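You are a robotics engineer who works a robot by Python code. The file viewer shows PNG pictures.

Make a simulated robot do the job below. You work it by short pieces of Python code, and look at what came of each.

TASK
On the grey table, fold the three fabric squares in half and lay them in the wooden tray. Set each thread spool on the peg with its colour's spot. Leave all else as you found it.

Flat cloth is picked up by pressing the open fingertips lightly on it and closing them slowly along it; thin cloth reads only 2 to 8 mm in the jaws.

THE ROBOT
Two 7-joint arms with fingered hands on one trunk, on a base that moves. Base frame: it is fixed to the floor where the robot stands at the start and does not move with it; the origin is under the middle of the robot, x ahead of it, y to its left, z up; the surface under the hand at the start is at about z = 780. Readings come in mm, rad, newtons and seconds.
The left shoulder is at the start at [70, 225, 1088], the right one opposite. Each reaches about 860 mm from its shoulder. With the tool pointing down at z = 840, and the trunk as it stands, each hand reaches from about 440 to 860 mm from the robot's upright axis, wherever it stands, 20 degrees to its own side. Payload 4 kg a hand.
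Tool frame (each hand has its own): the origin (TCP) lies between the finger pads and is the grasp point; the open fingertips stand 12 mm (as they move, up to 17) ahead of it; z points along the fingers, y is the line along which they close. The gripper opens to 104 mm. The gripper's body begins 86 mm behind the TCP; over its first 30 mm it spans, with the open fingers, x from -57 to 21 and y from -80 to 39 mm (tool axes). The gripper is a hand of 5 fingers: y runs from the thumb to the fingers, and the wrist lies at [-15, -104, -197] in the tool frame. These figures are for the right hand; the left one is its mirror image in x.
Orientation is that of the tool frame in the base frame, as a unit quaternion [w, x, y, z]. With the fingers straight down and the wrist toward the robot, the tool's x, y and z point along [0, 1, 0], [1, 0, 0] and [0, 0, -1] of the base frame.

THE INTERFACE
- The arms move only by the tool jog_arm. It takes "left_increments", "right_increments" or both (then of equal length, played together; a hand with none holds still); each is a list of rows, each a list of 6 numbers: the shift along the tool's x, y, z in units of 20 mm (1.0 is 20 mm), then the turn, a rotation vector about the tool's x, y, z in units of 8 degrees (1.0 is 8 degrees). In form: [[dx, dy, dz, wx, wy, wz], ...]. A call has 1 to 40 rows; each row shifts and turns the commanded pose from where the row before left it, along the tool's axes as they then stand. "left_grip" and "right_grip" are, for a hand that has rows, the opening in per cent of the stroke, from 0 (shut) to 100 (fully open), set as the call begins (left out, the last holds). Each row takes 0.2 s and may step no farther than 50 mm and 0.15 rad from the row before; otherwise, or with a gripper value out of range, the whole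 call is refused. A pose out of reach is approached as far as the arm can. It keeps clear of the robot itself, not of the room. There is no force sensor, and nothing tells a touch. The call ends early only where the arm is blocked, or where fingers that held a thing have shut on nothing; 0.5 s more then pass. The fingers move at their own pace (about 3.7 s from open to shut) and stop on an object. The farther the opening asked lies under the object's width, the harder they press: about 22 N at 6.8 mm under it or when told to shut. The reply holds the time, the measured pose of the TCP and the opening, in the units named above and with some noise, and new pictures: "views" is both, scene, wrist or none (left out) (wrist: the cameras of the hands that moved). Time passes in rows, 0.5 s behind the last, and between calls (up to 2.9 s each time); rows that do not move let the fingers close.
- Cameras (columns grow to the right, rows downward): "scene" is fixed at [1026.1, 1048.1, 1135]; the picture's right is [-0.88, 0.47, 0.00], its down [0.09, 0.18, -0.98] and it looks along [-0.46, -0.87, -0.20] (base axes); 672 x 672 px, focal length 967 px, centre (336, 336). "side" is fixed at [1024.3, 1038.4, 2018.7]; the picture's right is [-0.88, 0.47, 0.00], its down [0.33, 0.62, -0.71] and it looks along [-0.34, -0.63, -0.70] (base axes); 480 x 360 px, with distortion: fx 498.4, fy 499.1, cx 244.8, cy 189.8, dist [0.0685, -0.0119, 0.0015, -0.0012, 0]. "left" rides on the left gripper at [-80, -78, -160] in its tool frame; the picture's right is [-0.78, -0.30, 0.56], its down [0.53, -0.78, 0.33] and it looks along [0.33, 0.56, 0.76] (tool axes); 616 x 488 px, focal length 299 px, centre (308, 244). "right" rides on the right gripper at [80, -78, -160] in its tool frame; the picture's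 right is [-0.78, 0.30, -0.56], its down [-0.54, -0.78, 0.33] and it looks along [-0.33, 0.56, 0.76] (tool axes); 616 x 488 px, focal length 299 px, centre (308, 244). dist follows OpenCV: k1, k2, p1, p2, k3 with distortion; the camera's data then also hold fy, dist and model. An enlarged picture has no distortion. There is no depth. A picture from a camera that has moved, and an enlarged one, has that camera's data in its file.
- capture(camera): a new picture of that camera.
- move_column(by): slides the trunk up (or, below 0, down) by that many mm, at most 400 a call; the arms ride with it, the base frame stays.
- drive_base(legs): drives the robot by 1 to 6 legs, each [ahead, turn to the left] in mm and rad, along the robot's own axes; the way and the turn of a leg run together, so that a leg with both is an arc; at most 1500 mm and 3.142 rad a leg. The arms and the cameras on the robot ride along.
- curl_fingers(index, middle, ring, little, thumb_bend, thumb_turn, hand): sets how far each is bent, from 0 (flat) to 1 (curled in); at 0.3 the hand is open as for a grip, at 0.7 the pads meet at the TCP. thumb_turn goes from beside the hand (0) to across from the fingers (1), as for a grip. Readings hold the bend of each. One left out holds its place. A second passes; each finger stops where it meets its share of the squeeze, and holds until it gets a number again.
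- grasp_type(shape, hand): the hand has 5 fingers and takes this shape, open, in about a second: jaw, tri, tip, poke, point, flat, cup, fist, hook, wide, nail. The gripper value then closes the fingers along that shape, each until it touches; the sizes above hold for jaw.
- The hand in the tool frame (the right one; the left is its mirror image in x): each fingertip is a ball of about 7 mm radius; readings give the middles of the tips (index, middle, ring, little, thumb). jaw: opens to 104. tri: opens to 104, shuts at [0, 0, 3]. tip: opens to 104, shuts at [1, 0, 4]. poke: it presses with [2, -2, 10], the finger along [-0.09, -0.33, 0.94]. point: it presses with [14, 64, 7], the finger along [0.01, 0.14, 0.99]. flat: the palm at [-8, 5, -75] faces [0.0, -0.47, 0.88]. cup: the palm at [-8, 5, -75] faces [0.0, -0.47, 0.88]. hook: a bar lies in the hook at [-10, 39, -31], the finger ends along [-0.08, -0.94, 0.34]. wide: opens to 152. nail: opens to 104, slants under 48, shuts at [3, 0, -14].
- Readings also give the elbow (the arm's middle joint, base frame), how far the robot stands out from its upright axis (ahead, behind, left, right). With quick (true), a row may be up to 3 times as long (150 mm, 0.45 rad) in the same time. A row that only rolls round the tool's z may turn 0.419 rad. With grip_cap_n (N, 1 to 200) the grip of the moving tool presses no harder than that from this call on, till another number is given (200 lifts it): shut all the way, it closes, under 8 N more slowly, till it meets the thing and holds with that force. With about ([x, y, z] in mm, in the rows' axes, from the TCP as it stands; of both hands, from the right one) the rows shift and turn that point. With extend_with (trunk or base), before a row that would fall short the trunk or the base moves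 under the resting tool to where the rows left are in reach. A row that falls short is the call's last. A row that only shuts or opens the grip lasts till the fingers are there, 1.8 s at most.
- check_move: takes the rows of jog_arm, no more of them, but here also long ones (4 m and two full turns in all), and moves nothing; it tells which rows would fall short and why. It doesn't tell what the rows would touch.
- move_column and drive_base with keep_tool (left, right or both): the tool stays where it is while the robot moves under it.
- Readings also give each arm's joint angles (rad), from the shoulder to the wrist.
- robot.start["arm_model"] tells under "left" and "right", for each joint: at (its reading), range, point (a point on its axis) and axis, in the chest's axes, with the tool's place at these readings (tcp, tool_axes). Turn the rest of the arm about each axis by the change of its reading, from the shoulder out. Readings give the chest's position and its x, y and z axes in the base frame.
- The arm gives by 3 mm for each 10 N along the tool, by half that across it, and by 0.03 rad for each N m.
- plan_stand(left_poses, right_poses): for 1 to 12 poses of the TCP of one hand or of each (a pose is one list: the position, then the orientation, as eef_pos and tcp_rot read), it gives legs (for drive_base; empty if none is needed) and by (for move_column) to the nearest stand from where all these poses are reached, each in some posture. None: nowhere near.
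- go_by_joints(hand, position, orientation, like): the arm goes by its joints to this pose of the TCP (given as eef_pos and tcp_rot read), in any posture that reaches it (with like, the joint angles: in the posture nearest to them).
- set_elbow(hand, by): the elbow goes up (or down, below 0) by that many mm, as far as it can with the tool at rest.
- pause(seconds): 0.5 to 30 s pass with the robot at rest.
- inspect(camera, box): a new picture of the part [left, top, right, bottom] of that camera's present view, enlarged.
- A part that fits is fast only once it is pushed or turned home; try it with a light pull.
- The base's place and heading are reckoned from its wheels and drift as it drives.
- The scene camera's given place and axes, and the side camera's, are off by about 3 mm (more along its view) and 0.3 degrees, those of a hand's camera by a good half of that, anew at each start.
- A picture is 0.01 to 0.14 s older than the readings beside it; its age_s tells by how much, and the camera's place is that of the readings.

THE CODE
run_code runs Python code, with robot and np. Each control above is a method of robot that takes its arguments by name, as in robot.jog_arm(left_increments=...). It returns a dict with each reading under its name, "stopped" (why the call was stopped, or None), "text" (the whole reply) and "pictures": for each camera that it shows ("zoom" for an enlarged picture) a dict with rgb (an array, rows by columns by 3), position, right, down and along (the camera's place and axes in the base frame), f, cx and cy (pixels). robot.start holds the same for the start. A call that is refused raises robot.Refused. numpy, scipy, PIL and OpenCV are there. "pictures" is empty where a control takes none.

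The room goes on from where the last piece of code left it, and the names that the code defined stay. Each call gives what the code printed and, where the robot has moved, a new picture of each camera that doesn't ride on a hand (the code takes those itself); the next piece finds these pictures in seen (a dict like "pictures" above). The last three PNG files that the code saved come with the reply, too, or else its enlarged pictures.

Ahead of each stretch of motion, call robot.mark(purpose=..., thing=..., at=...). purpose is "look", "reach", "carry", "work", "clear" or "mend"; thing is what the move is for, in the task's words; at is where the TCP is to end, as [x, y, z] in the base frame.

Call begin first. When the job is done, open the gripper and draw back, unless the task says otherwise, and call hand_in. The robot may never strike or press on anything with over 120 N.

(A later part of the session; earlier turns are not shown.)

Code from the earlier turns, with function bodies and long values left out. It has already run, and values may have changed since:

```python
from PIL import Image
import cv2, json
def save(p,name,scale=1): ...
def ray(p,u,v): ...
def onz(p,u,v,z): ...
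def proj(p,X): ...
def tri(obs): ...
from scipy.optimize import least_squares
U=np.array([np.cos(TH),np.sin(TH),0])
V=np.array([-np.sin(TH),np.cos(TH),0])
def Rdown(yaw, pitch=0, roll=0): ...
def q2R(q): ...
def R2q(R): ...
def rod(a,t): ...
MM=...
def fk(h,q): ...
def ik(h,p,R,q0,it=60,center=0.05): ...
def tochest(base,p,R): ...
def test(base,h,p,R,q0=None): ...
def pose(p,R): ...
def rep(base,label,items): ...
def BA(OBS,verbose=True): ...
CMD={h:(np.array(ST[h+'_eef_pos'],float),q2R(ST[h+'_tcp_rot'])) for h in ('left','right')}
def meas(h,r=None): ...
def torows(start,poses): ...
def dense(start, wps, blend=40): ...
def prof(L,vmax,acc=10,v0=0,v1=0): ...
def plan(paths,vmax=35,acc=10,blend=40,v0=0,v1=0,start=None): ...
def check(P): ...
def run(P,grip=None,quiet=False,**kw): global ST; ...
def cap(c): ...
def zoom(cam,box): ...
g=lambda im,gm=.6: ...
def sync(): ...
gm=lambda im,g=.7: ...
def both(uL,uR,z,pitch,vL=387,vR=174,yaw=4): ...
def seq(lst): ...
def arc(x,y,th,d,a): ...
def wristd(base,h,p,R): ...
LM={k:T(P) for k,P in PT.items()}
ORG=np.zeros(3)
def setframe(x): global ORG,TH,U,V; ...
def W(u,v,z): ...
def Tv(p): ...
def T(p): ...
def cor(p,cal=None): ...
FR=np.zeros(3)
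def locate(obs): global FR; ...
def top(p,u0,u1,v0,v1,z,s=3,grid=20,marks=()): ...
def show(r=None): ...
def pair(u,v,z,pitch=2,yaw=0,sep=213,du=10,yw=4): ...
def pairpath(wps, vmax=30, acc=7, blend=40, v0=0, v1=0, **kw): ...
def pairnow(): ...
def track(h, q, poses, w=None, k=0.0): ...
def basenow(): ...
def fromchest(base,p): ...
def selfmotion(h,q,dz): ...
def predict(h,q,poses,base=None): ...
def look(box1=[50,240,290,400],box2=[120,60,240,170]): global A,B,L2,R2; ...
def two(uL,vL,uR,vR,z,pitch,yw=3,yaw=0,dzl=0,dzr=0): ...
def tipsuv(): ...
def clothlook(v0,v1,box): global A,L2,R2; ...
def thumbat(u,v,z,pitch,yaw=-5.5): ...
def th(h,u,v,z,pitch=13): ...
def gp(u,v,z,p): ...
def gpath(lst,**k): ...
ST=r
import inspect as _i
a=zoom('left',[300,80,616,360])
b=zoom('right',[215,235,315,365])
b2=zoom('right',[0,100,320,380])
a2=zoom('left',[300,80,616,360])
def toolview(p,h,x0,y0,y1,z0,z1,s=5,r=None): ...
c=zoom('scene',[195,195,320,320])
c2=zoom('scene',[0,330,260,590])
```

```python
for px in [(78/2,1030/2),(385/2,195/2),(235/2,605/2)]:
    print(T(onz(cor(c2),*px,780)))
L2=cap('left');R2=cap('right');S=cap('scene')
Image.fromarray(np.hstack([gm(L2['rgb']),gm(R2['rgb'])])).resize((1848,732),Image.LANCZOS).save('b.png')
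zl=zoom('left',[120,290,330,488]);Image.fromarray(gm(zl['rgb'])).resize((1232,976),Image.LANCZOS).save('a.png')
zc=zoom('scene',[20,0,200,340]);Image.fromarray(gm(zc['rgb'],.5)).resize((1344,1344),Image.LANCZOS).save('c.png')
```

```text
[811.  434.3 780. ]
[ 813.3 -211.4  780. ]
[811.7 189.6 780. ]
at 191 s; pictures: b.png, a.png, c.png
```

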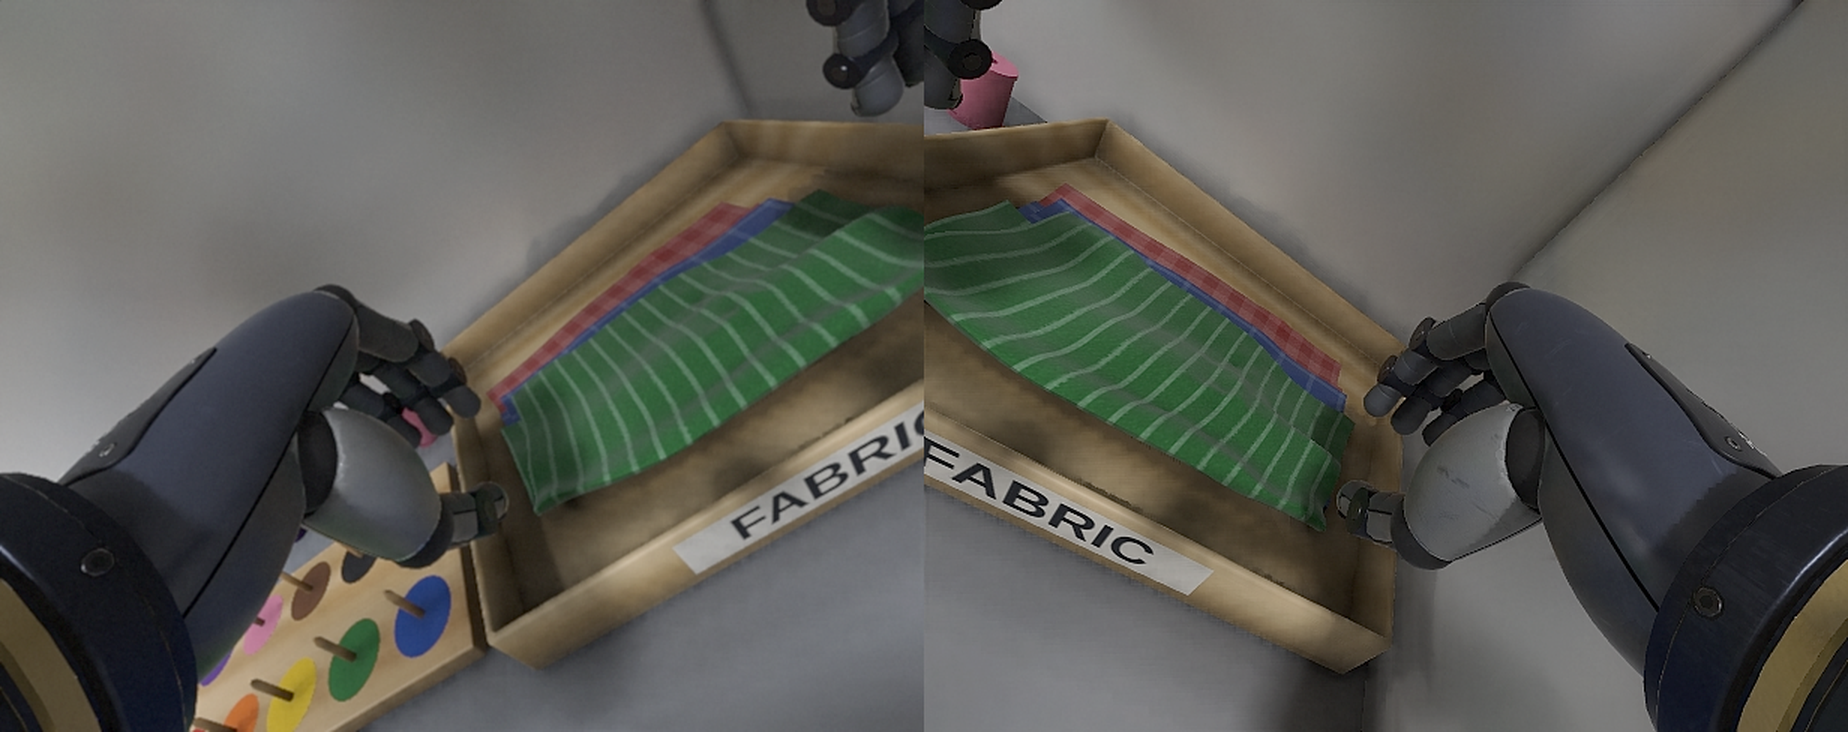

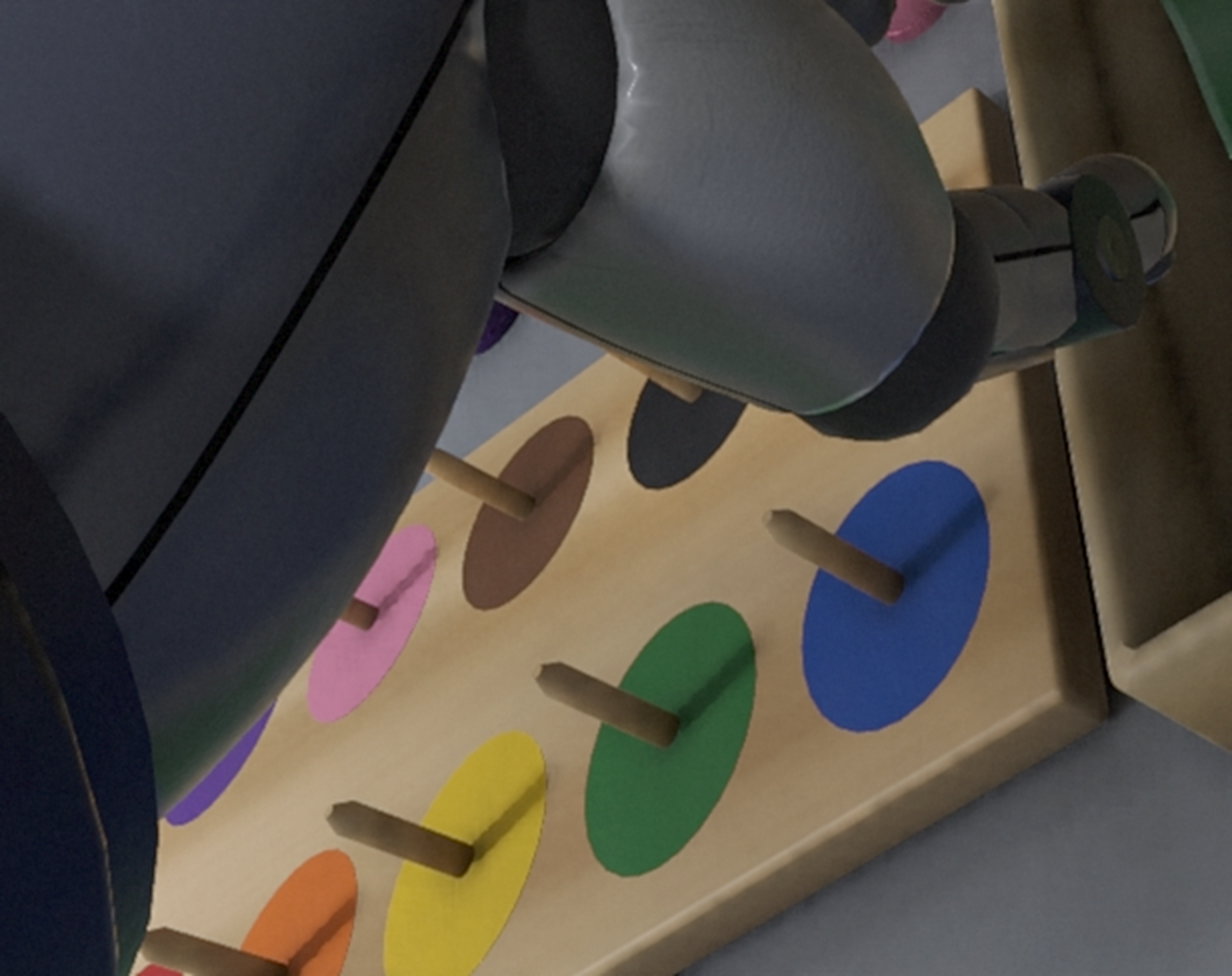

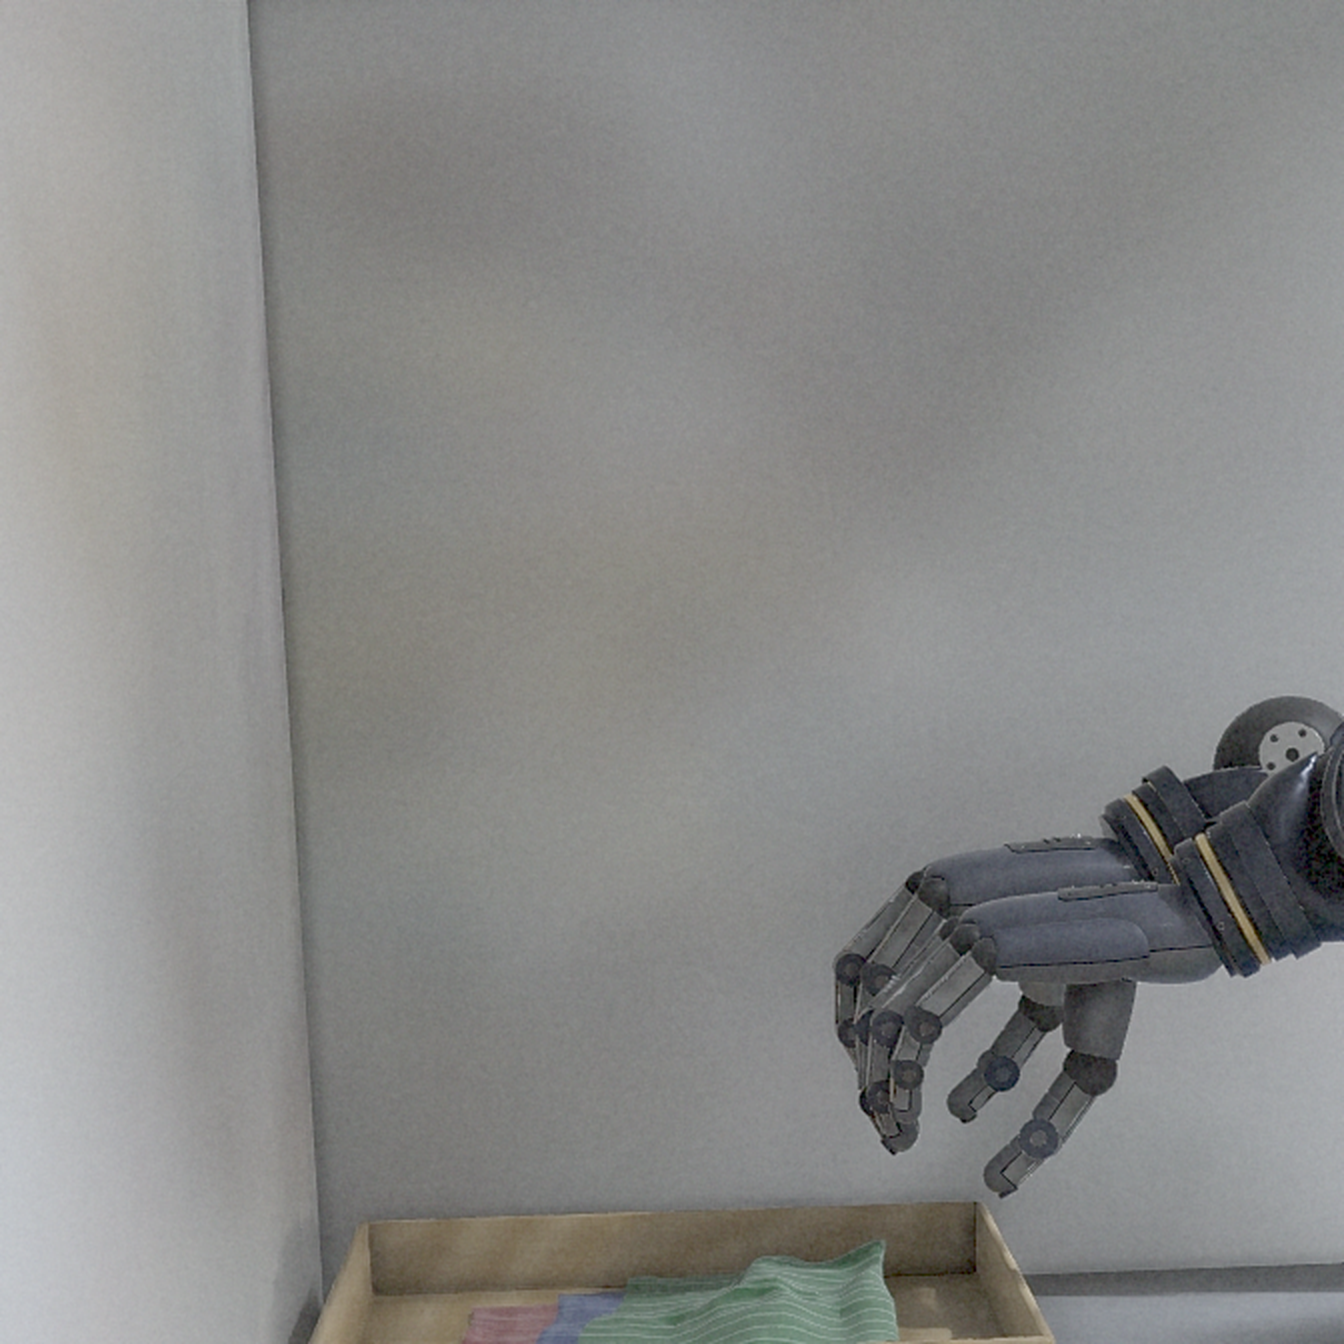

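```python
def spotfit(p,name,z=795.5,rad=32,s=6):
    L=LM[name];im=top(p,L[0]-rad,L[0]+rad,L[1]-rad,L[1]+rad,z,s,grid=0)
    return im
ims=[spotfit(zl,'p_'+k) for k in ('yellow','green','blue','brown')]
for im in ims: 
    cv2.circle(im,(192,192),int(23*6),(0,255,255),1);cv2.drawMarker(im,(192,192),(0,255,255),cv2.MARKER_CROSS,20,1)
Image.fromarray(gm(np.hstack(ims))).save('a.png')
# wall corner
def hl(p,pts):
    out=[]
    for x,y in pts:
        q=cor(p);d=Tv(ray(q,x,y));o=T(q['position']);out.append((o[:2],d[:2]/np.linalg.norm(d[:2])))
    return out
ls=hl(zc,[(248/2,10/2),(318/2,1200/2)])+hl(L2,[(703/1.5,5/1.5),(745/1.5,95/1.5)])+hl(R2,[((1797-924)/1.5,3/1.5),((1530-924)/1.5,265/1.5)])
A_=np.zeros((2,2));b_=np.zeros(2)
for o,d in ls:
    M=np.eye(2)-np.outer(d,d);A_+=M;b_+=M@o
X=np.linalg.solve(A_,b_);print(X,[round(float(np.cross(d,X-o)),1) for o,d in ls])
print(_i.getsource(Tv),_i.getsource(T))
```

```text
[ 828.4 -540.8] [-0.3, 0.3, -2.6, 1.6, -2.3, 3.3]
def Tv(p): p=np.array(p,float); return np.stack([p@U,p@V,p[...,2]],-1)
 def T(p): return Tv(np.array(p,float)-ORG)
at 191 s; pictures: a.png
```

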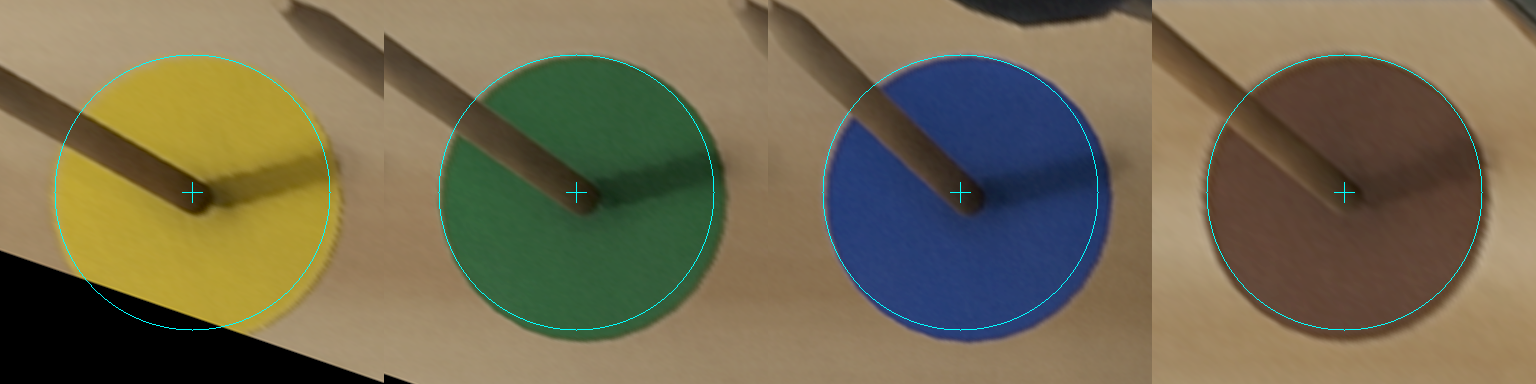

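```python
ORG_before=ORG.copy()
FR=np.array(FR);d=W(-1,-1,0)-W(0,0,0);FR[:2]+=d[:2];setframe(FR)
GX=2.0  # spool axis in left tool x
def gpose(uvz,yaw,off=(GX,0.),pitch=0):
    R=Rdown(yaw,pitch);return (W(*uvz)-R[:,0]*off[0]-R[:,1]*off[1],R)
order=['green','blue','white','black','brown','yellow','pink','orange','purple','red']
YS=dict(green=-15,blue=-20,white=0,black=0,brown=0,yellow=0,pink=-20,orange=-5,purple=-10,red=0)
YP=dict(green=-18,blue=-22,white=-20,black=-15,brown=-10,yellow=-10,pink=-10,orange=-8,purple=-6,red=-4)
def simseq(base,q,start,verbose=False):
    cur=start;res=[]
    for k in order:
        s=LM['s_'+k];p=LM['p_'+k]
        w=[gpose((s[0],s[1],885),YS[k]),gpose((s[0],s[1],815),YS[k]),gpose((s[0],s[1],895),YS[k]),gpose((p[0],p[1],895),YP[k]),gpose((p[0],p[1],830),YP[k]),gpose((p[0],p[1],885),YP[k])]
        P=plan({'left':w},start={'left':cur},vmax=35,blend=1)['left']
        qs,t=predict('left',q,P,base);q=qs[-1];cur=P[-1]
        res.append((k,t,qs))
        if verbose: print(k,t,np.round(qs[:,3].min(),2),np.round([qs[:,5].min(),qs[:,5].max()],2))
    return res
print(MM['left']['rng'].round(2).tolist())
b=basenow()
for dz in (0,-100,-170):
    print('dz',dz)
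    q=np.array(ST['left_joint angles'])
    for i in range(1,11):
        bb=(b[0],b[1],b[2],b[3]+dz*i/10);q=predict('left',q,[CMD['left']],bb)[0][-1]
    simseq(bb,q,CMD['left'],True)
```

```text
[[-1.15, 2.97], [-0.4, 2.57], [-2.57, 2.57], [0.03, 2.51], [-2.86, 2.86], [-2.01, 2.01], [-3.0, 3.0]]
dz 0
green el v min 112 z min 1082 (over table 1082) margin 0.42 j2 err 0 end [ 430.  288. 1129.] 0.78 [-1.5 -0.7]
blue el v min 227 z min 1124 (over table 1124) margin 0.71 j4 err 0 end [ 453.  234. 1141.] 1.0 [-1.2 -0.3]
white el v min 203 z min 1142 (over table 1142) margin 0.72 j4 err 0 end [ 466.  215. 1160.] 1.26 [-1.2 -0.5]
black el v min 219 z min 1146 (over table 1146) margin 0.69 j4 err 0 end [ 461.  264. 1164.] 1.39 [-1.1 -0.4]
brown el v min 269 z min 1151 (over table 1151) margin 0.36 j4 err 0 end [ 448.  310. 1170.] 1.51 [-1.1 -0.8]
yellow el v min 314 z min 1141 (over table 1141) margin 0.60 j4 err 0 end [ 433.  329. 1159.] 1.15 [-1.3 -0.3]
pink el v min 107 z min 1156 (over table 1156) margin 0.46 j2 err 0 end [ 432.  358. 1188.] 0.52 [-1.2 -0.6]
orange el v min 334 z min 1161 (over table 1161) margin 0.54 j4 err 0 end [ 415.  376. 1180.] 1.16 [-1.2 -0.7]
purple el v min 274 z min 1162 (over table 1162) margin 0.57 j4 err 0 end [ 413.  395. 1205.] 1.03 [-1.2 -0.7]
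red el v min 381 z min 1183 (over table 1183) margin 0.50 j4 err 0 end [ 393.  416. 1203.] 1.29 [-1.1 -0.7]
dz -100
green el v min 114 z min 1008 (over table 1008) margin 0.35 j6 err 0 end [ 441.  290. 1045.] 1.12 [-1.7 -1. ]
blue el v min 238 z min 1030 (over table 1030) margin 0.52 j4 err 0 end [ 455.  238. 1046.] 1.28 [-1.5 -0.6]
white el v min 222 z min 1046 (over table 1046) margin 0.53 j4 err 0 end [ 467.  225. 1063.] 1.5 [-1.5 -0.8]
black el v min 229 z min 1044 (over table 1044) margin 0.51 j4 err 0 end [ 456.  274. 1060.] 1.59 [-1.4 -0.6]
brown el v min 278 z min 1044 (over table 1044) margin 0.16 j4 err 0 end [ 438.  319. 1059.] 1.72 [-1.4 -0.9]
yellow el v min 323 z min 1033 (over table 1033) margin 0.41 j4 err 0 end [ 421.  335. 1047.] 1.42 [-1.5 -0.6]
pink el v min 159 z min 1047 (over table 1047) margin 0.45 j4 err 0 end [ 416.  371. 1075.] 0.95 [-1.5 -1. ]
orange el v min 364 z min 1055 (over table 1055) margin 0.35 j4 err 0 end [ 398.  388. 1070.] 1.42 [-1.4 -1. ]
purple el v min 307 z min 1057 (over table 1057) margin 0.37 j4 err 0 end [ 392.  412. 1096.] 1.32 [-1.4 -1. ]
red el v min 413 z min 1085 (over table 1085) margin 0.30 j4 err 0 end [ 370.  434. 1101.] 1.55 [-1.4 -0.9]
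dz -170
green el v min 105 z min 961 (over table 961) margin 0.22 j6 err 0 end [450. 277. 983.] 1.25 [-1.8 -1.2]
blue el v min 224 z min 968 (over table 968) margin 0.35 j6 err 0 end [463. 225. 986.] 1.4 [-1.7 -0.8]
white el v min 215 z min 983 (over table 983) margin 0.37 j6 err 0 end [ 472.  216. 1001.] 1.61 [-1.6 -0.9]
black el v min 220 z min 973 (over table 973) margin 0.44 j6 err 0 end [459. 261. 990.] 1.66 [-1.6 -0.6]
brown el v min 265 z min 961 (over table 961) margin 0.07 j4 err 0 end [437. 300. 976.] 1.8 [-1.6 -1. ]
yellow el v min 304 z min 948 (over table 948) margin 0.24 j6 err 0 end [421. 312. 962.] 1.54 [-1.8 -0.8]
pink el v min 162 z min 962 (over table 962) margin 0.26 j6 err 0 end [416. 355. 988.] 1.1 [-1.8 -1.2]
orange el v min 356 z min 968 (over table 968) margin 0.27 j4 err 0 end [398. 371. 980.] 1.53 [-1.7 -1.2]
purple el v min 304 z min 979 (over table 979) margin 0.29 j4 err 0 end [ 391.  401. 1006.] 1.45 [-1.7 -1.2]
red el v min 402 z min 999 (over table 999) margin 0.21 j4 err 0 end [ 367.  425. 1010.] 1.67 [-1.6 -1.2]
at 191 s; pictures: none, as the robot has not moved
```

```python
CMD['left']=meas('left')
k='green';s=LM['s_'+k]
P=plan({'left':[gpose((s[0]-25,s[1]-12,892),YS[k],pitch=3),gpose((s[0],s[1],856),YS[k])]},vmax=35,acc=9,blend=30)
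print(len(P['left']),predict('left',np.array(ST['left_joint angles']),P['left'])[1]);print(check(P))
robot.mark(purpose='reach',thing='green thread spool',at=gpose((s[0],s[1],818),YS[k])[0].round().tolist())
r=run(P,grip={'left':42})
def box(p,X,half):
    c=proj(cor(p),X);H,Wd=p['rgb'].shape[:2];hx=half*Wd/H
    x0=int(np.clip(c[0]-hx,0,Wd-2*hx));y0=int(np.clip(c[1]-half,0,H-2*half))
    return [x0,y0,int(x0+2*hx),int(y0+2*half)]
def ring(im,p,C,r,sc,col=(0,255,255),ax=None):
    ax=np.array([0,0,1.]) if ax is None else ax
    e1=np.cross(ax,[1,0,0]);e1/=np.linalg.norm(e1);e2=np.cross(ax,e1)
    for a in np.linspace(0,2*np.pi,int(max(12,r*2.5)),endpoint=False):
        x=proj(cor(p),C+r*(np.cos(a)*e1+np.sin(a)*e2))*sc
        cv2.circle(im,(int(round(x[0]-.5)),int(round(x[1]-.5))),1,col,-1)
def big(p,sc=2,g=None):
    return cv2.resize(gm(p['rgb']) if g is None else gm(p['rgb'],g),None,fx=sc,fy=sc,interpolation=cv2.INTER_CUBIC)
L2=cap('left');S=cap('scene')
zl=zoom('left',box(L2,W(*s),55));zs=zoom('scene',box(S,W(*s)+[0,0,15],58))
im=big(zl);ring(im,zl,W(*s),16,2);ring(im,zl,W(*s),4.2,2);ring(im,zl,W(s[0],s[1],780),16,2);Image.fromarray(im).save('a.png')
im=big(zs);ring(im,zs,W(*s),16,2);Image.fromarray(im).save('b.png')
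```

```text
12 el v min 112 z min 1082 (over table 1082) margin 0.42 j2 err 0 end [ 463.  197. 1152.]
every row is in reach
left fingertips at the last pose, as now bent (base frame): [[716.0, -309.0, 852.0], [725.0, -295.0, 852.0], [734.0, -281.0, 856.0], [743.0, -270.0, 868.0], [681.0, -279.0, 853.0]]
left uvz [757.4 -62.  855.6] err [-0.1  0.3 -0.4] rot err [ 0.4  0.1 -0.1] gap 41.3 elbow [ 459.4  194.5 1150. ] q [0.98, 0.31, -1.29, 0.89, 0.57, -0.8, 0.88]
right uvz [ 548.7 -440.8  890.9] err [-0.3 -0.3  0.9] rot err [-0.3 -0.1 -0.1] gap 29.6 elbow [  65.2 -414.  1048. ] q [0.2, 0.54, -0.26, 1.48, 0.9, -0.5, -0.38]
t 193.4 stopped None base [39.7, -13.4, -0.619] chest [41.4, -12.6, 1323.8]
at 193 s; pictures: scene, side, a.png, b.png
```

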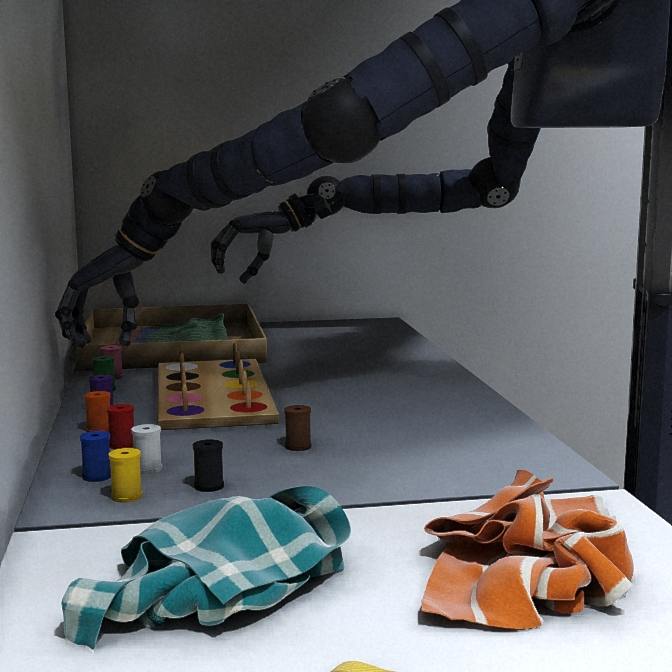

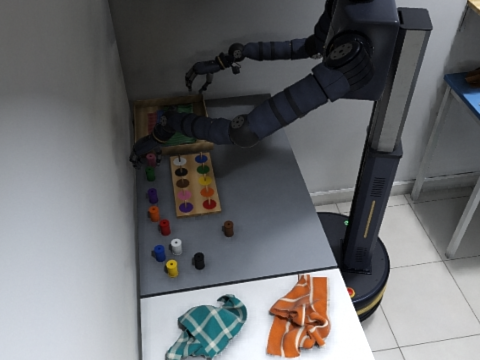

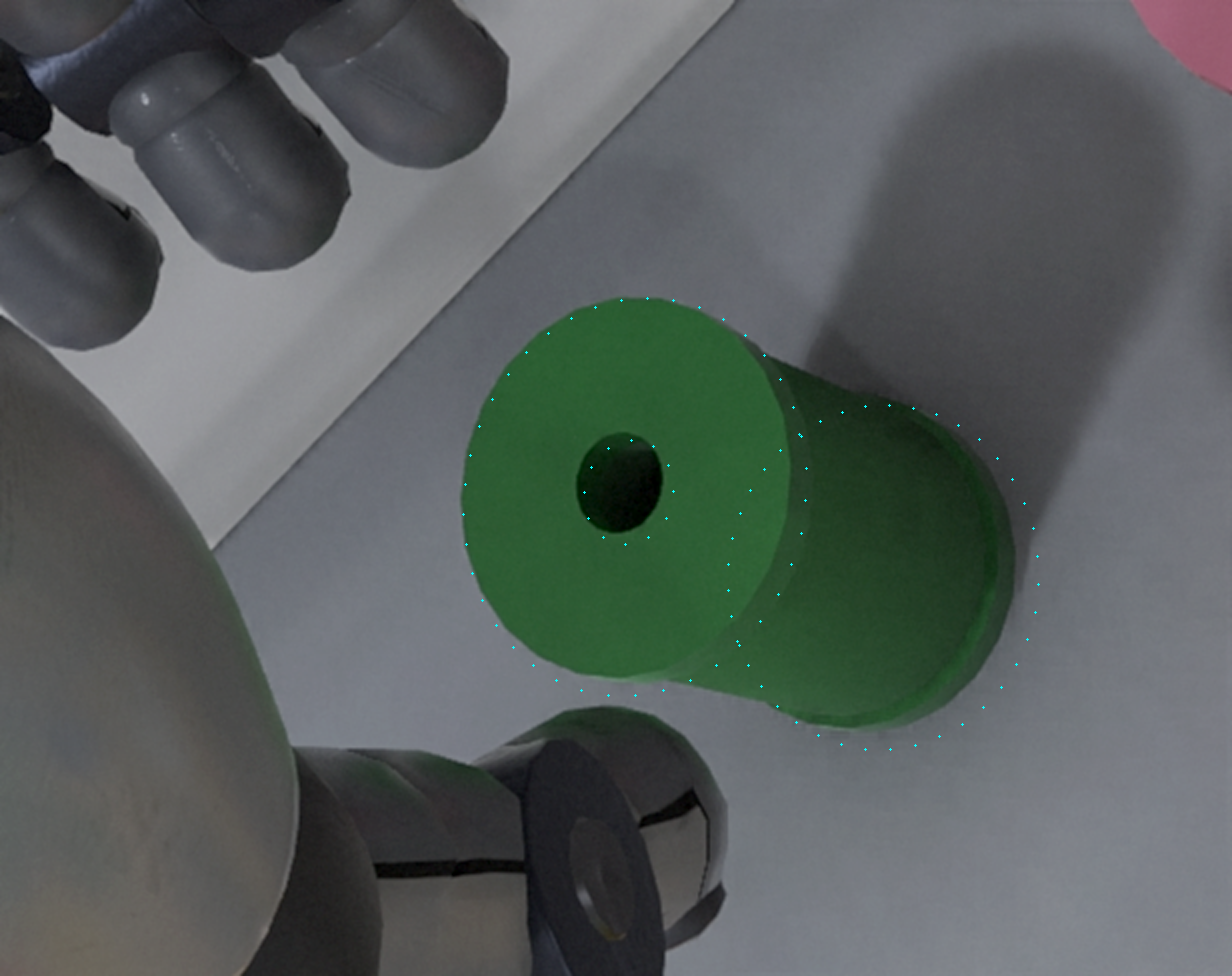

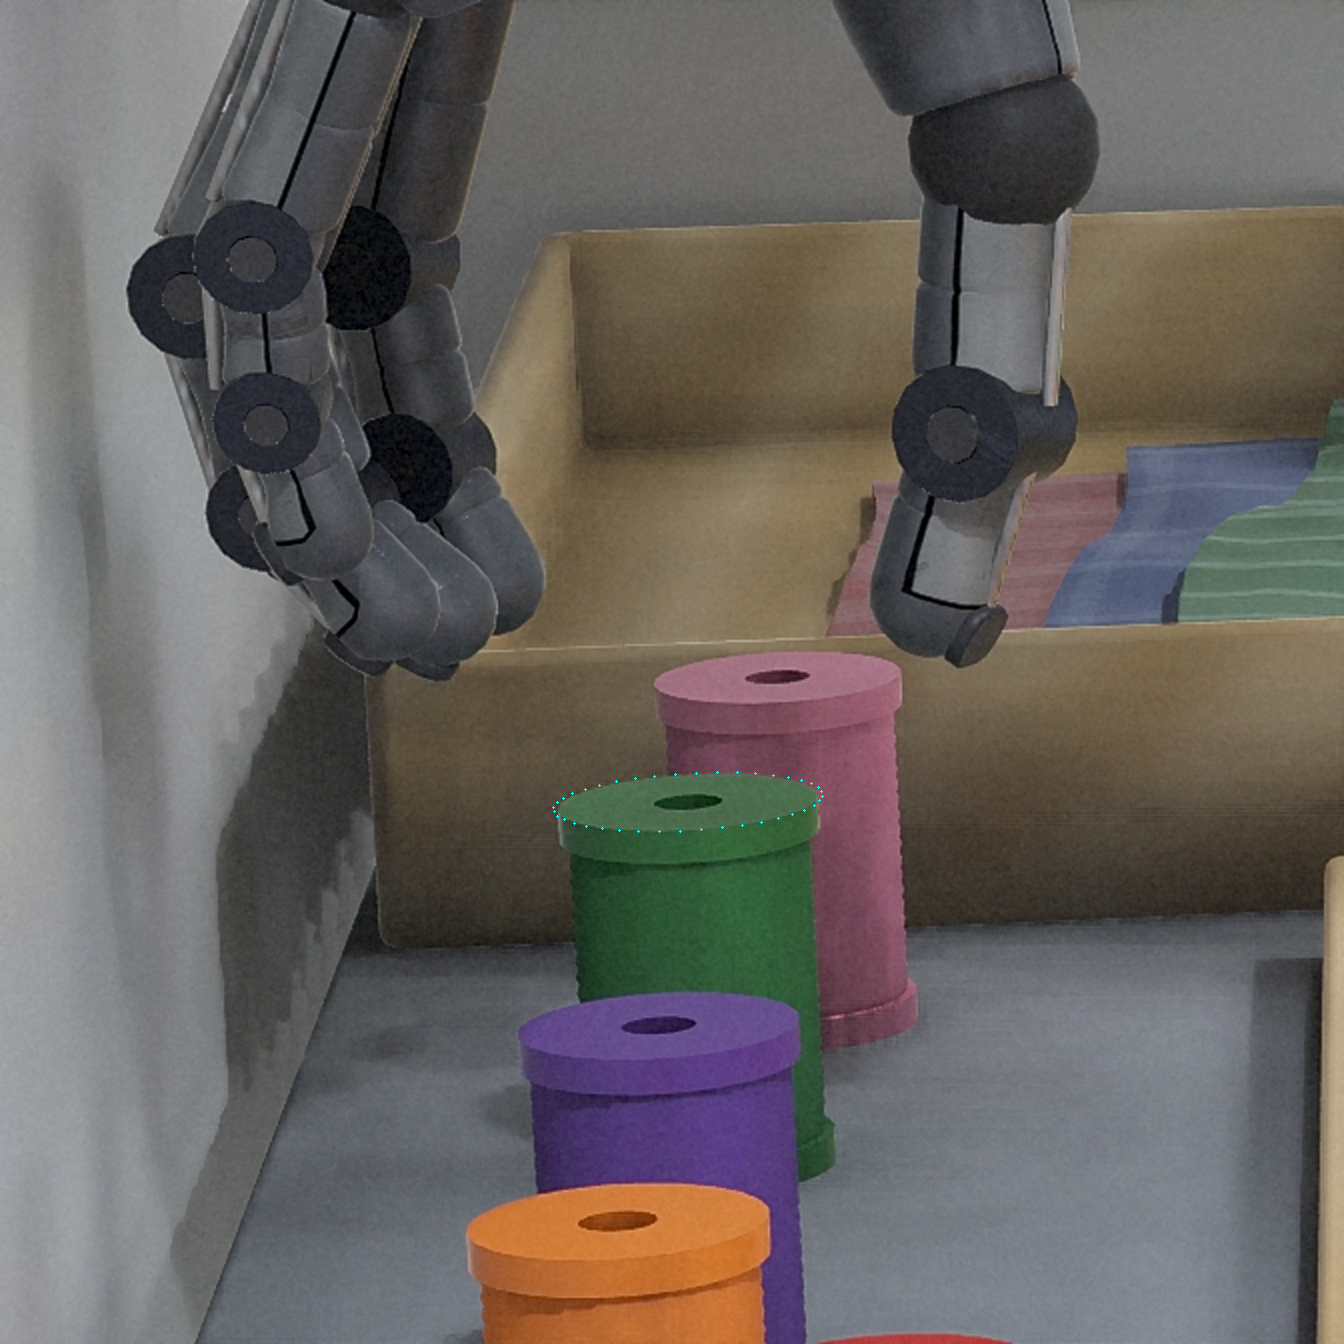

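```python
def hole(p,X,rmax=8):
    # centre of the dark hole near predicted 3D point X (top centre); returns px
    q=cor(p);c=proj(q,X);sc=q['f']/np.linalg.norm(X-q['position'])
    g=cv2.GaussianBlur(p['rgb'].astype(np.float32).max(2),(0,0),1.0)
    yy,xx=np.mgrid[:g.shape[0],:g.shape[1]];d=np.hypot(xx+.5-c[0],yy+.5-c[1])/sc
    face=np.median(g[(d>6)&(d<10)]);m=(g<.72*face)&(d<rmax)
    n,lab,st,cen=cv2.connectedComponentsWithStats(m.astype(np.uint8))
    if n<2: return None,0
    i=1+np.argmax(st[1:,4]);cs,_=cv2.findContours((lab==i).astype(np.uint8),cv2.RETR_EXTERNAL,cv2.CHAIN_APPROX_NONE)
    hull=cv2.convexHull(cs[0]);Mo=cv2.moments(hull)
    return np.array([Mo['m10']/Mo['m00']+.5,Mo['m01']/Mo['m00']+.5]),Mo['m00']/sc**2
px,ar=hole(zl,W(*s));X=T(onz(cor(zl),*px,827.3));print(px*2,ar,X,X-s)
CMD['left']=meas('left')
GZ=817.
tgt=(X[0]*.7+s[0]*.3,X[1]*.7+s[1]*.3,GZ)
P=plan({'left':[gpose(tgt,YS[k])]},vmax=16,acc=6)
r=run(P,quiet=True)
r=run({'left':[CMD['left']]},grip={'left':20},grip_cap_n=14)
print(r['left_fingertips'],r['left_bend'])
def handpics(X,Xs=None,half=55):
    global zl,zs
    zl=zoom('left',box(cap('left'),X,half));zs=zoom('scene',box(S,X if Xs is None else Xs,56))
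handpics(W(*s),W(*s)+[0,0,-5])
im=big(zl);ring(im,zl,W(*X),15.4,2);ring(im,zl,W(*X),4.2,2);ring(im,zl,W(X[0],X[1],780),15.4,2);Image.fromarray(im).save('a.png')
im=big(zs);ring(im,zs,W(*s),15.4,2);Image.fromarray(im).save('b.png')
```

```text
[619.7 483.8] 47.64335507236126 [759.  -60.2 827.3] [1.1 0.1 0.1]
left uvz [758.1 -61.6 816.9] err [-0.1  0.6 -0.1] rot err [-0.   0.3  0.4] gap 25.0 elbow [ 450.   171.5 1137. ] q [0.94, 0.24, -1.29, 0.72, 0.56, -0.69, 0.85]
right uvz [ 548.7 -440.8  890.9] err [-0.3 -0.3  0.9] rot err [-0.3 -0.1 -0.1] gap 29.6 elbow [  65.2 -414.  1048. ] q [0.2, 0.54, -0.26, 1.48, 0.9, -0.5, -0.38]
t 196.0 stopped None base [39.7, -13.4, -0.619] chest [41.4, -12.6, 1323.8]
[[-6.0, 19.3, 3.9], [11.7, 18.9, 3.9], [27.7, 12.3, 0.1], [42.1, 15.1, -12.5], [-0.1, -20.0, 1.9]] [0.61, 0.61, 0.66, 0.66, 0.6, 1.0]
at 196 s; pictures: scene, side, a.png, b.png
```

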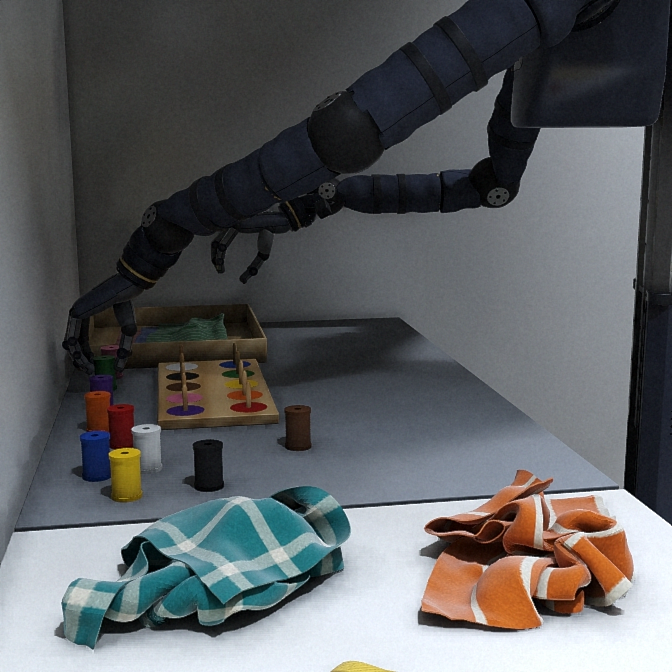

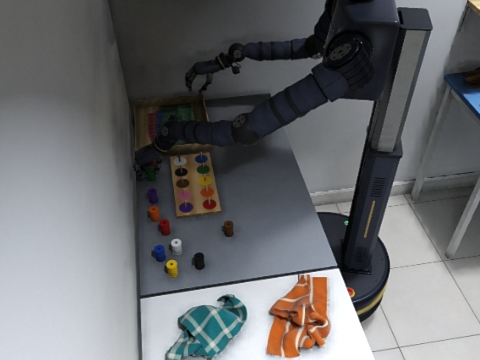

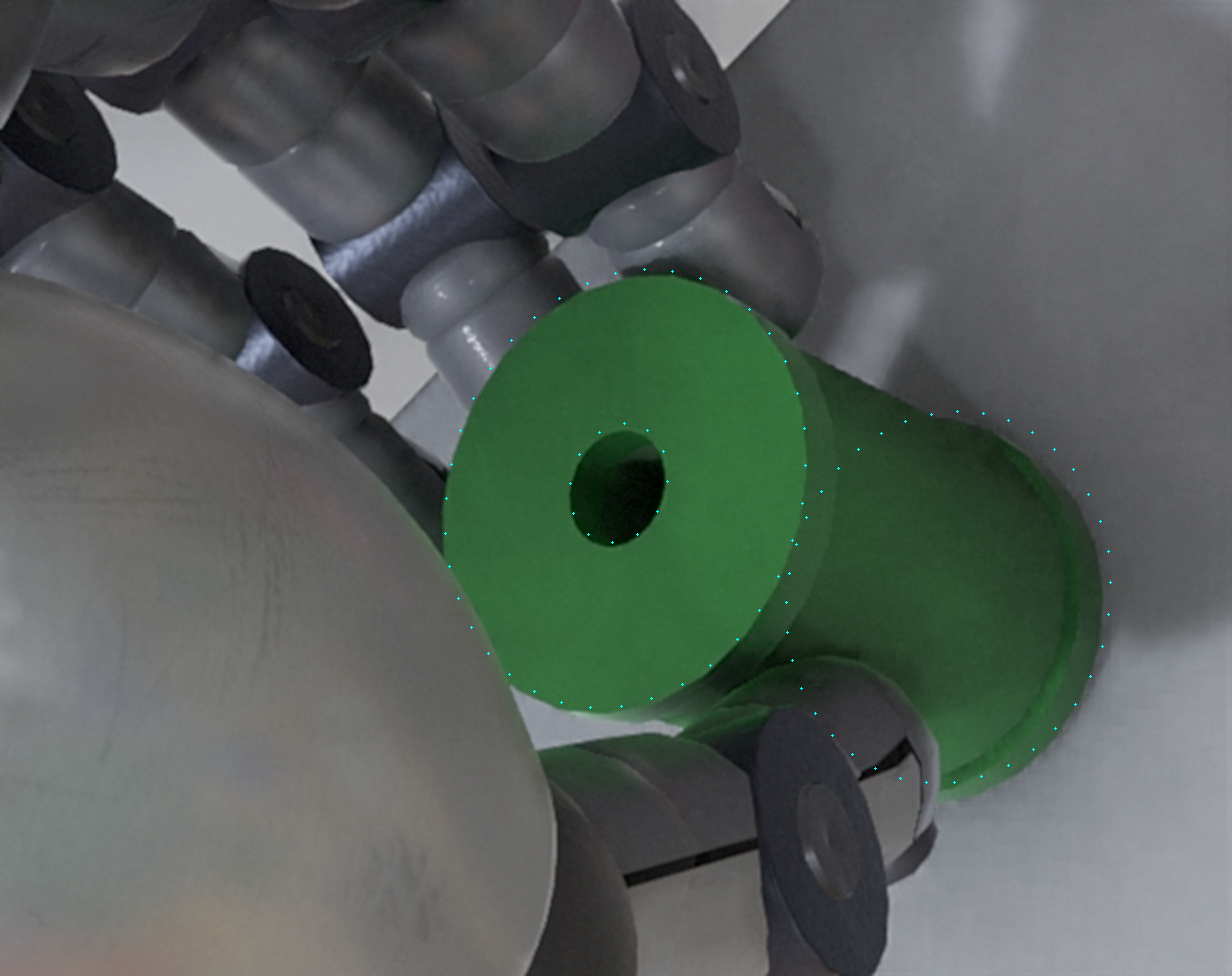

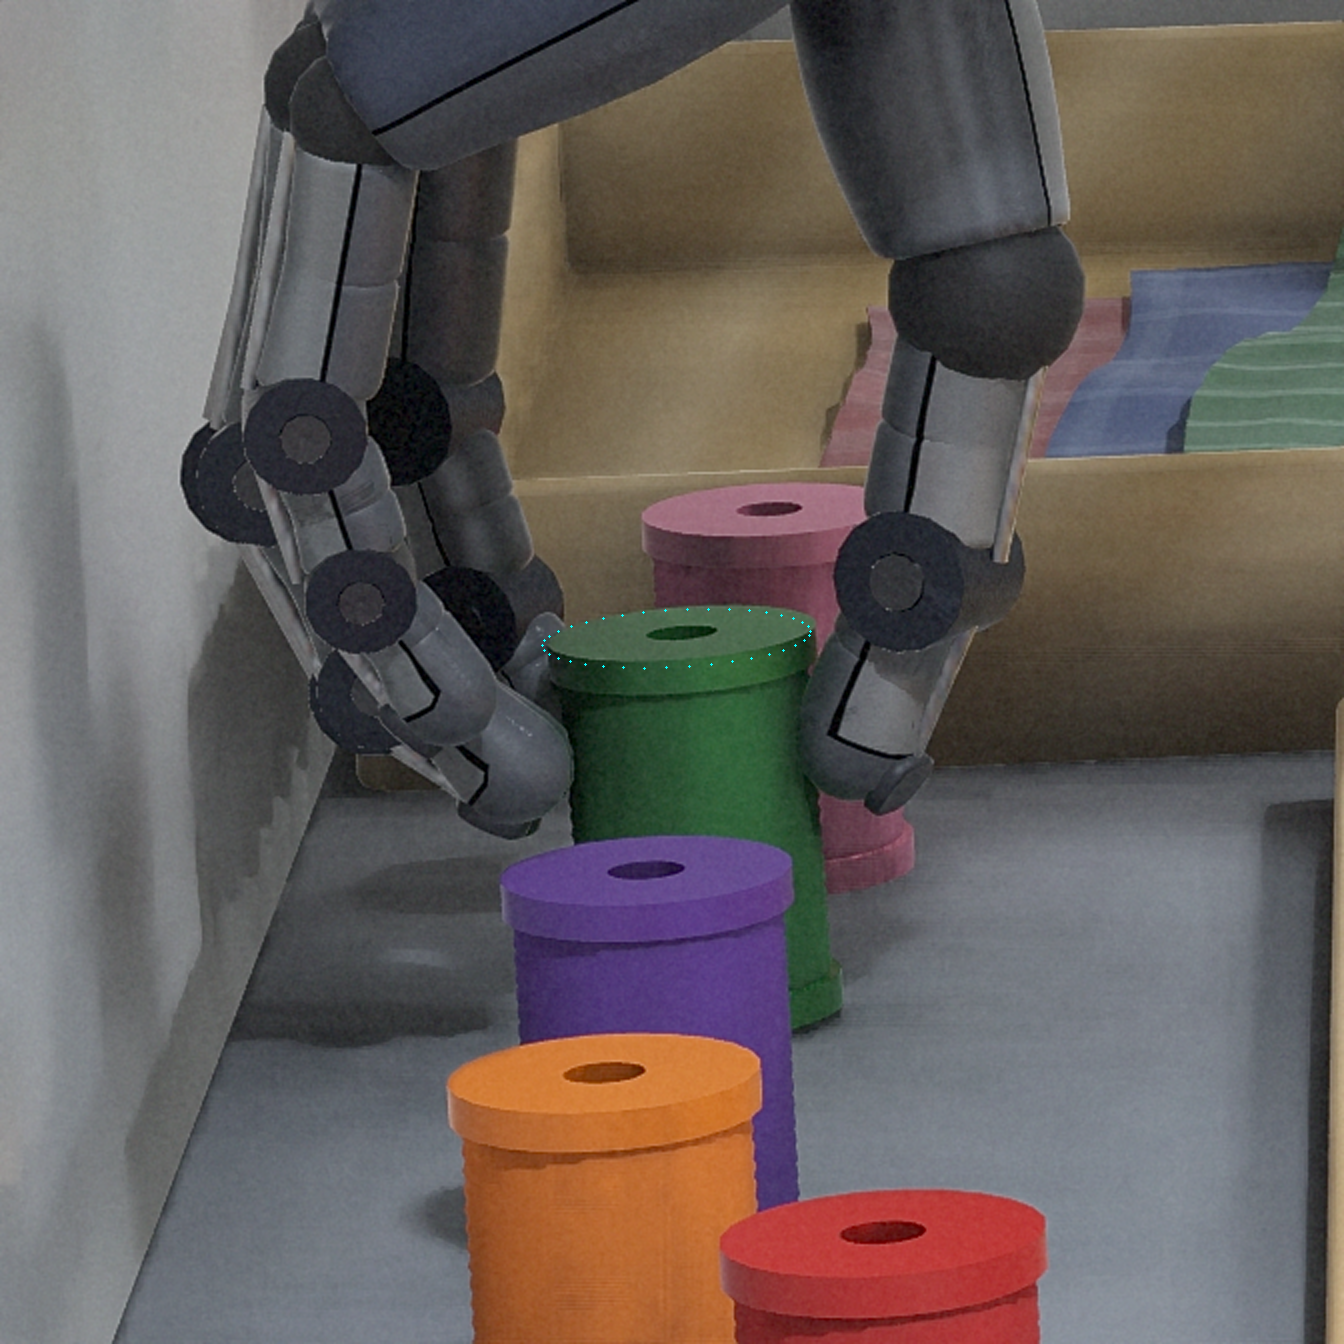

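```python
from scipy.ndimage import map_coordinates
def basis(ax):
    ax=ax/np.linalg.norm(ax);e1=U-ax*(U@ax);e1/=np.linalg.norm(e1);return e1,np.cross(ax,e1)
def circ(C,ax,r,a):
    e1,e2=basis(ax);return C+r*(np.cos(a)[:,None]*e1+np.sin(a)[:,None]*e2)
def snap(p,C,ax,r,a,w):
    q=cor(p);img=p.get('_sm')
    if img is None: img=p['_sm']=cv2.GaussianBlur(np.sqrt(p['rgb'].astype(np.float32)+4),(0,0),.9)
    x0=proj(q,circ(C,ax,r,a));t=proj(q,circ(C,ax,r,a+.02))-proj(q,circ(C,ax,r,a-.02));n=np.stack([t[:,1],-t[:,0]],1);n/=np.linalg.norm(n,axis=1)[:,None]
    sc=q['f']/((C-q['position'])@q['along']);ts=np.linspace(-w,w,41)*sc
    X=x0[:,None,:]+ts[None,:,None]*n[:,None,:]
    f=lambda X:np.stack([map_coordinates(img[...,c],[X[...,1]-.5,X[...,0]-.5],order=1,mode='nearest') for c in range(3)],-1)
    g=np.linalg.norm(f(X+n[:,None,:])-f(X-n[:,None,:]),axis=-1)*np.exp(-.35*(ts/(w*sc))**2)
    i=g.argmax(1);ok=(i>0)&(i<40)&(g.max(1)>.25)
    return X[np.arange(len(a)),i][ok],n[ok],a[ok],sc
SH=47.3;SR=15.4
def azim(p,C):
    d=Tv(cor(p)['position']-C);return np.arctan2(d[1],d[0])
def fitspool(pics,C0,ax0=np.array([0,0,1.]),zs=.7):
    # C0 top centre; returns top, bottom, axis
    x=np.zeros(5)
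    def pose(x):
        ax=ax0+x[3]/SH*U+x[4]/SH*V;ax/=np.linalg.norm(ax);C=C0+x[0]*U+x[1]*V+[0,0,x[2]];return C,ax
    for w in (2.5,1.5,.8):
        C,ax=pose(x);E=[]
        for p in pics:
            az=azim(p,C);D=np.radians
            if p['cam']=='left': arcs=[(0,SR,np.linspace(0,2*np.pi,60,endpoint=False)),(0,4.15,np.linspace(0,2*np.pi,24,endpoint=False)),(SH,SR,az+D(np.linspace(-25,100,40)))]
            else: arcs=[(0,SR,az+D(np.linspace(-40,40,10))),(SH,SR,az+D(np.linspace(-88,88,50)))]
            for h,r,a in arcs: E.append((cor(p),h,r)+snap(p,C-ax*h,ax,r,a,w))
        def f(x):
            C,ax=pose(x)
            return np.concatenate([((proj(q,circ(C-ax*h,ax,r,a))-pts)*n).sum(1)/sc for q,h,r,pts,n,a,sc in E]+[[x[2]*.15/zs]])
        s_=least_squares(f,x,loss='cauchy',f_scale=.25);x=s_.x
    C,ax=pose(x);return C,C-ax*SH,ax,float((np.abs(s_.fun)<.3).mean()),E
def fitspot(p,C0,r=24.0):
    x=np.zeros(2);a=np.linspace(0,2*np.pi,90,endpoint=False);Z=np.array([0,0,1.]);q=cor(p)
    for w in (3,1.5,.8):
        pts,n,aa,sc=snap(p,C0+x[0]*U+x[1]*V,Z,r,a,w)
        s_=least_squares(lambda x:((proj(q,circ(C0+x[0]*U+x[1]*V,Z,r,aa))-pts)*n).sum(1)/sc,x,loss='cauchy',f_scale=.25);x=s_.x
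    return C0+x[0]*U+x[1]*V,int((np.abs(s_.fun)<.3).sum())
C,Bt,ax,good,E=fitspool([zl],W(*X)+[0,0,.5]);print('top',T(C),'bottom',T(Bt),good)
p0,R0=meas('left');INH=(R0.T@(C-p0),R0.T@ax);print('in hand',INH,R0.T@(Bt-p0))
def ppose(k,zb,inh=None,d=(0,0)):
    top_,ax_=inh or INH;R=Rdown(YP[k]);bot=top_-ax_*SH;pg=LM['p_'+k]
    return (W(pg[0]+d[0],pg[1]+d[1],zb)-R@bot,R)
CMD['left']=meas('left')
hv=ppose(k,837)
up=(CMD['left'][0]+[0,0,70],CMD['left'][1]);ov=(hv[0]+[0,0,18],hv[1])
P=plan({'left':[up,ov,hv]},vmax=32,acc=9,blend=[28,18])
print(len(P['left']),np.round(T(np.array([x[0] for x in P['left']]))).tolist())
robot.mark(purpose='carry',thing='green thread spool',at=ppose(k,795.5)[0].round().tolist())
r=run(P);print(r['left_fingertips'])
def hover(k,save_=True):
    global zl,zs,INH,SPOT
    p0,R0=meas('left');C=p0+R0@INH[0];ax=R0@INH[1];pg=W(*LM['p_'+k])
    zl=zoom('left',box(cap('left'),C-ax*38,66));zs=zoom('scene',box(S,C-ax*40,56))
    C,Bt,ax,good,E=fitspool([zl],C,ax);SPOT,n=fitspot(zl,pg)
    INH=(R0.T@(C-p0),R0.T@ax)
    print('hand cam: top',T(C),'bottom',T(Bt),'good %.2f'%good,'spot',T(SPOT),n,'bottom-spot',Tv(Bt-SPOT)[:2],'in hand',INH[0],R0.T@(Bt-p0))
    if save_:
        im=big(zl);ring(im,zl,C,SR,2,ax=ax);ring(im,zl,C,4.2,2,ax=ax);ring(im,zl,Bt,SR,2,ax=ax);ring(im,zl,SPOT,24,2,(255,0,255));Image.fromarray(im).save('a.png')
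        im=big(zs);ring(im,zs,C,SR,2,ax=ax);ring(im,zs,Bt,SR,2,ax=ax);ring(im,zs,SPOT,24,2,(255,0,255));ring(im,zs,SPOT+[0,0,35.5],1,2,(255,0,255));Image.fromarray(im).save('b.png')
    return C,Bt,ax
C,Bt,ax=hover(k)
```

```text
top [758.9 -59.9 827. ] bottom [758.5 -58.6 779.7] 0.9173553719008265
in hand (array([  1.9,   0.4, -10.1]), array([-0.,  0., -1.])) [ 3.1 -0.2 37.2]
12 [[758.0, -62.0, 821.0], [758.0, -62.0, 834.0], [758.0, -62.0, 856.0], [748.0, -62.0, 883.0], [718.0, -62.0, 888.0], [687.0, -62.0, 889.0], [657.0, -63.0, 890.0], [626.0, -63.0, 891.0], [596.0, -64.0, 891.0], [575.0, -64.0, 889.0], [568.0, -64.0, 878.0], [568.0, -64.0, 874.0]]
left uvz [567.1 -64.  873.9] err [-0.7 -0.  -0.3] rot err [-0.3 -0.2  0.1] gap 22.3 elbow [ 423.6  285.9 1121. ] q [0.78, 0.56, -1.37, 1.75, 0.26, -1.22, 1.31]
right uvz [ 548.6 -440.8  891. ] err [-0.4 -0.3  1. ] rot err [-0.3 -0.1 -0.1] gap 29.6 elbow [  65.2 -414.  1047. ] q [0.2, 0.54, -0.26, 1.48, 0.9, -0.5, -0.38]
t 198.9 stopped None base [39.7, -13.4, -0.619] chest [41.3, -12.6, 1323.2]
[[-6.0, 19.3, 3.9], [11.7, 18.9, 3.9], [27.7, 12.3, 0.1], [42.1, 15.1, -12.5], [-0.4, -21.2, 2.6]]
hand cam: top [567.3 -61.4 883.2] bottom [567.8 -62.4 835.9] good 0.90 spot [569.5 -60.5 795.5] 64 bottom-spot [-1.7 -1.9] in hand [ 2.6 -0.6 -9.3] [ 1.9  0.  38. ]
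at 199 s; pictures: scene, side, a.png, b.png
```

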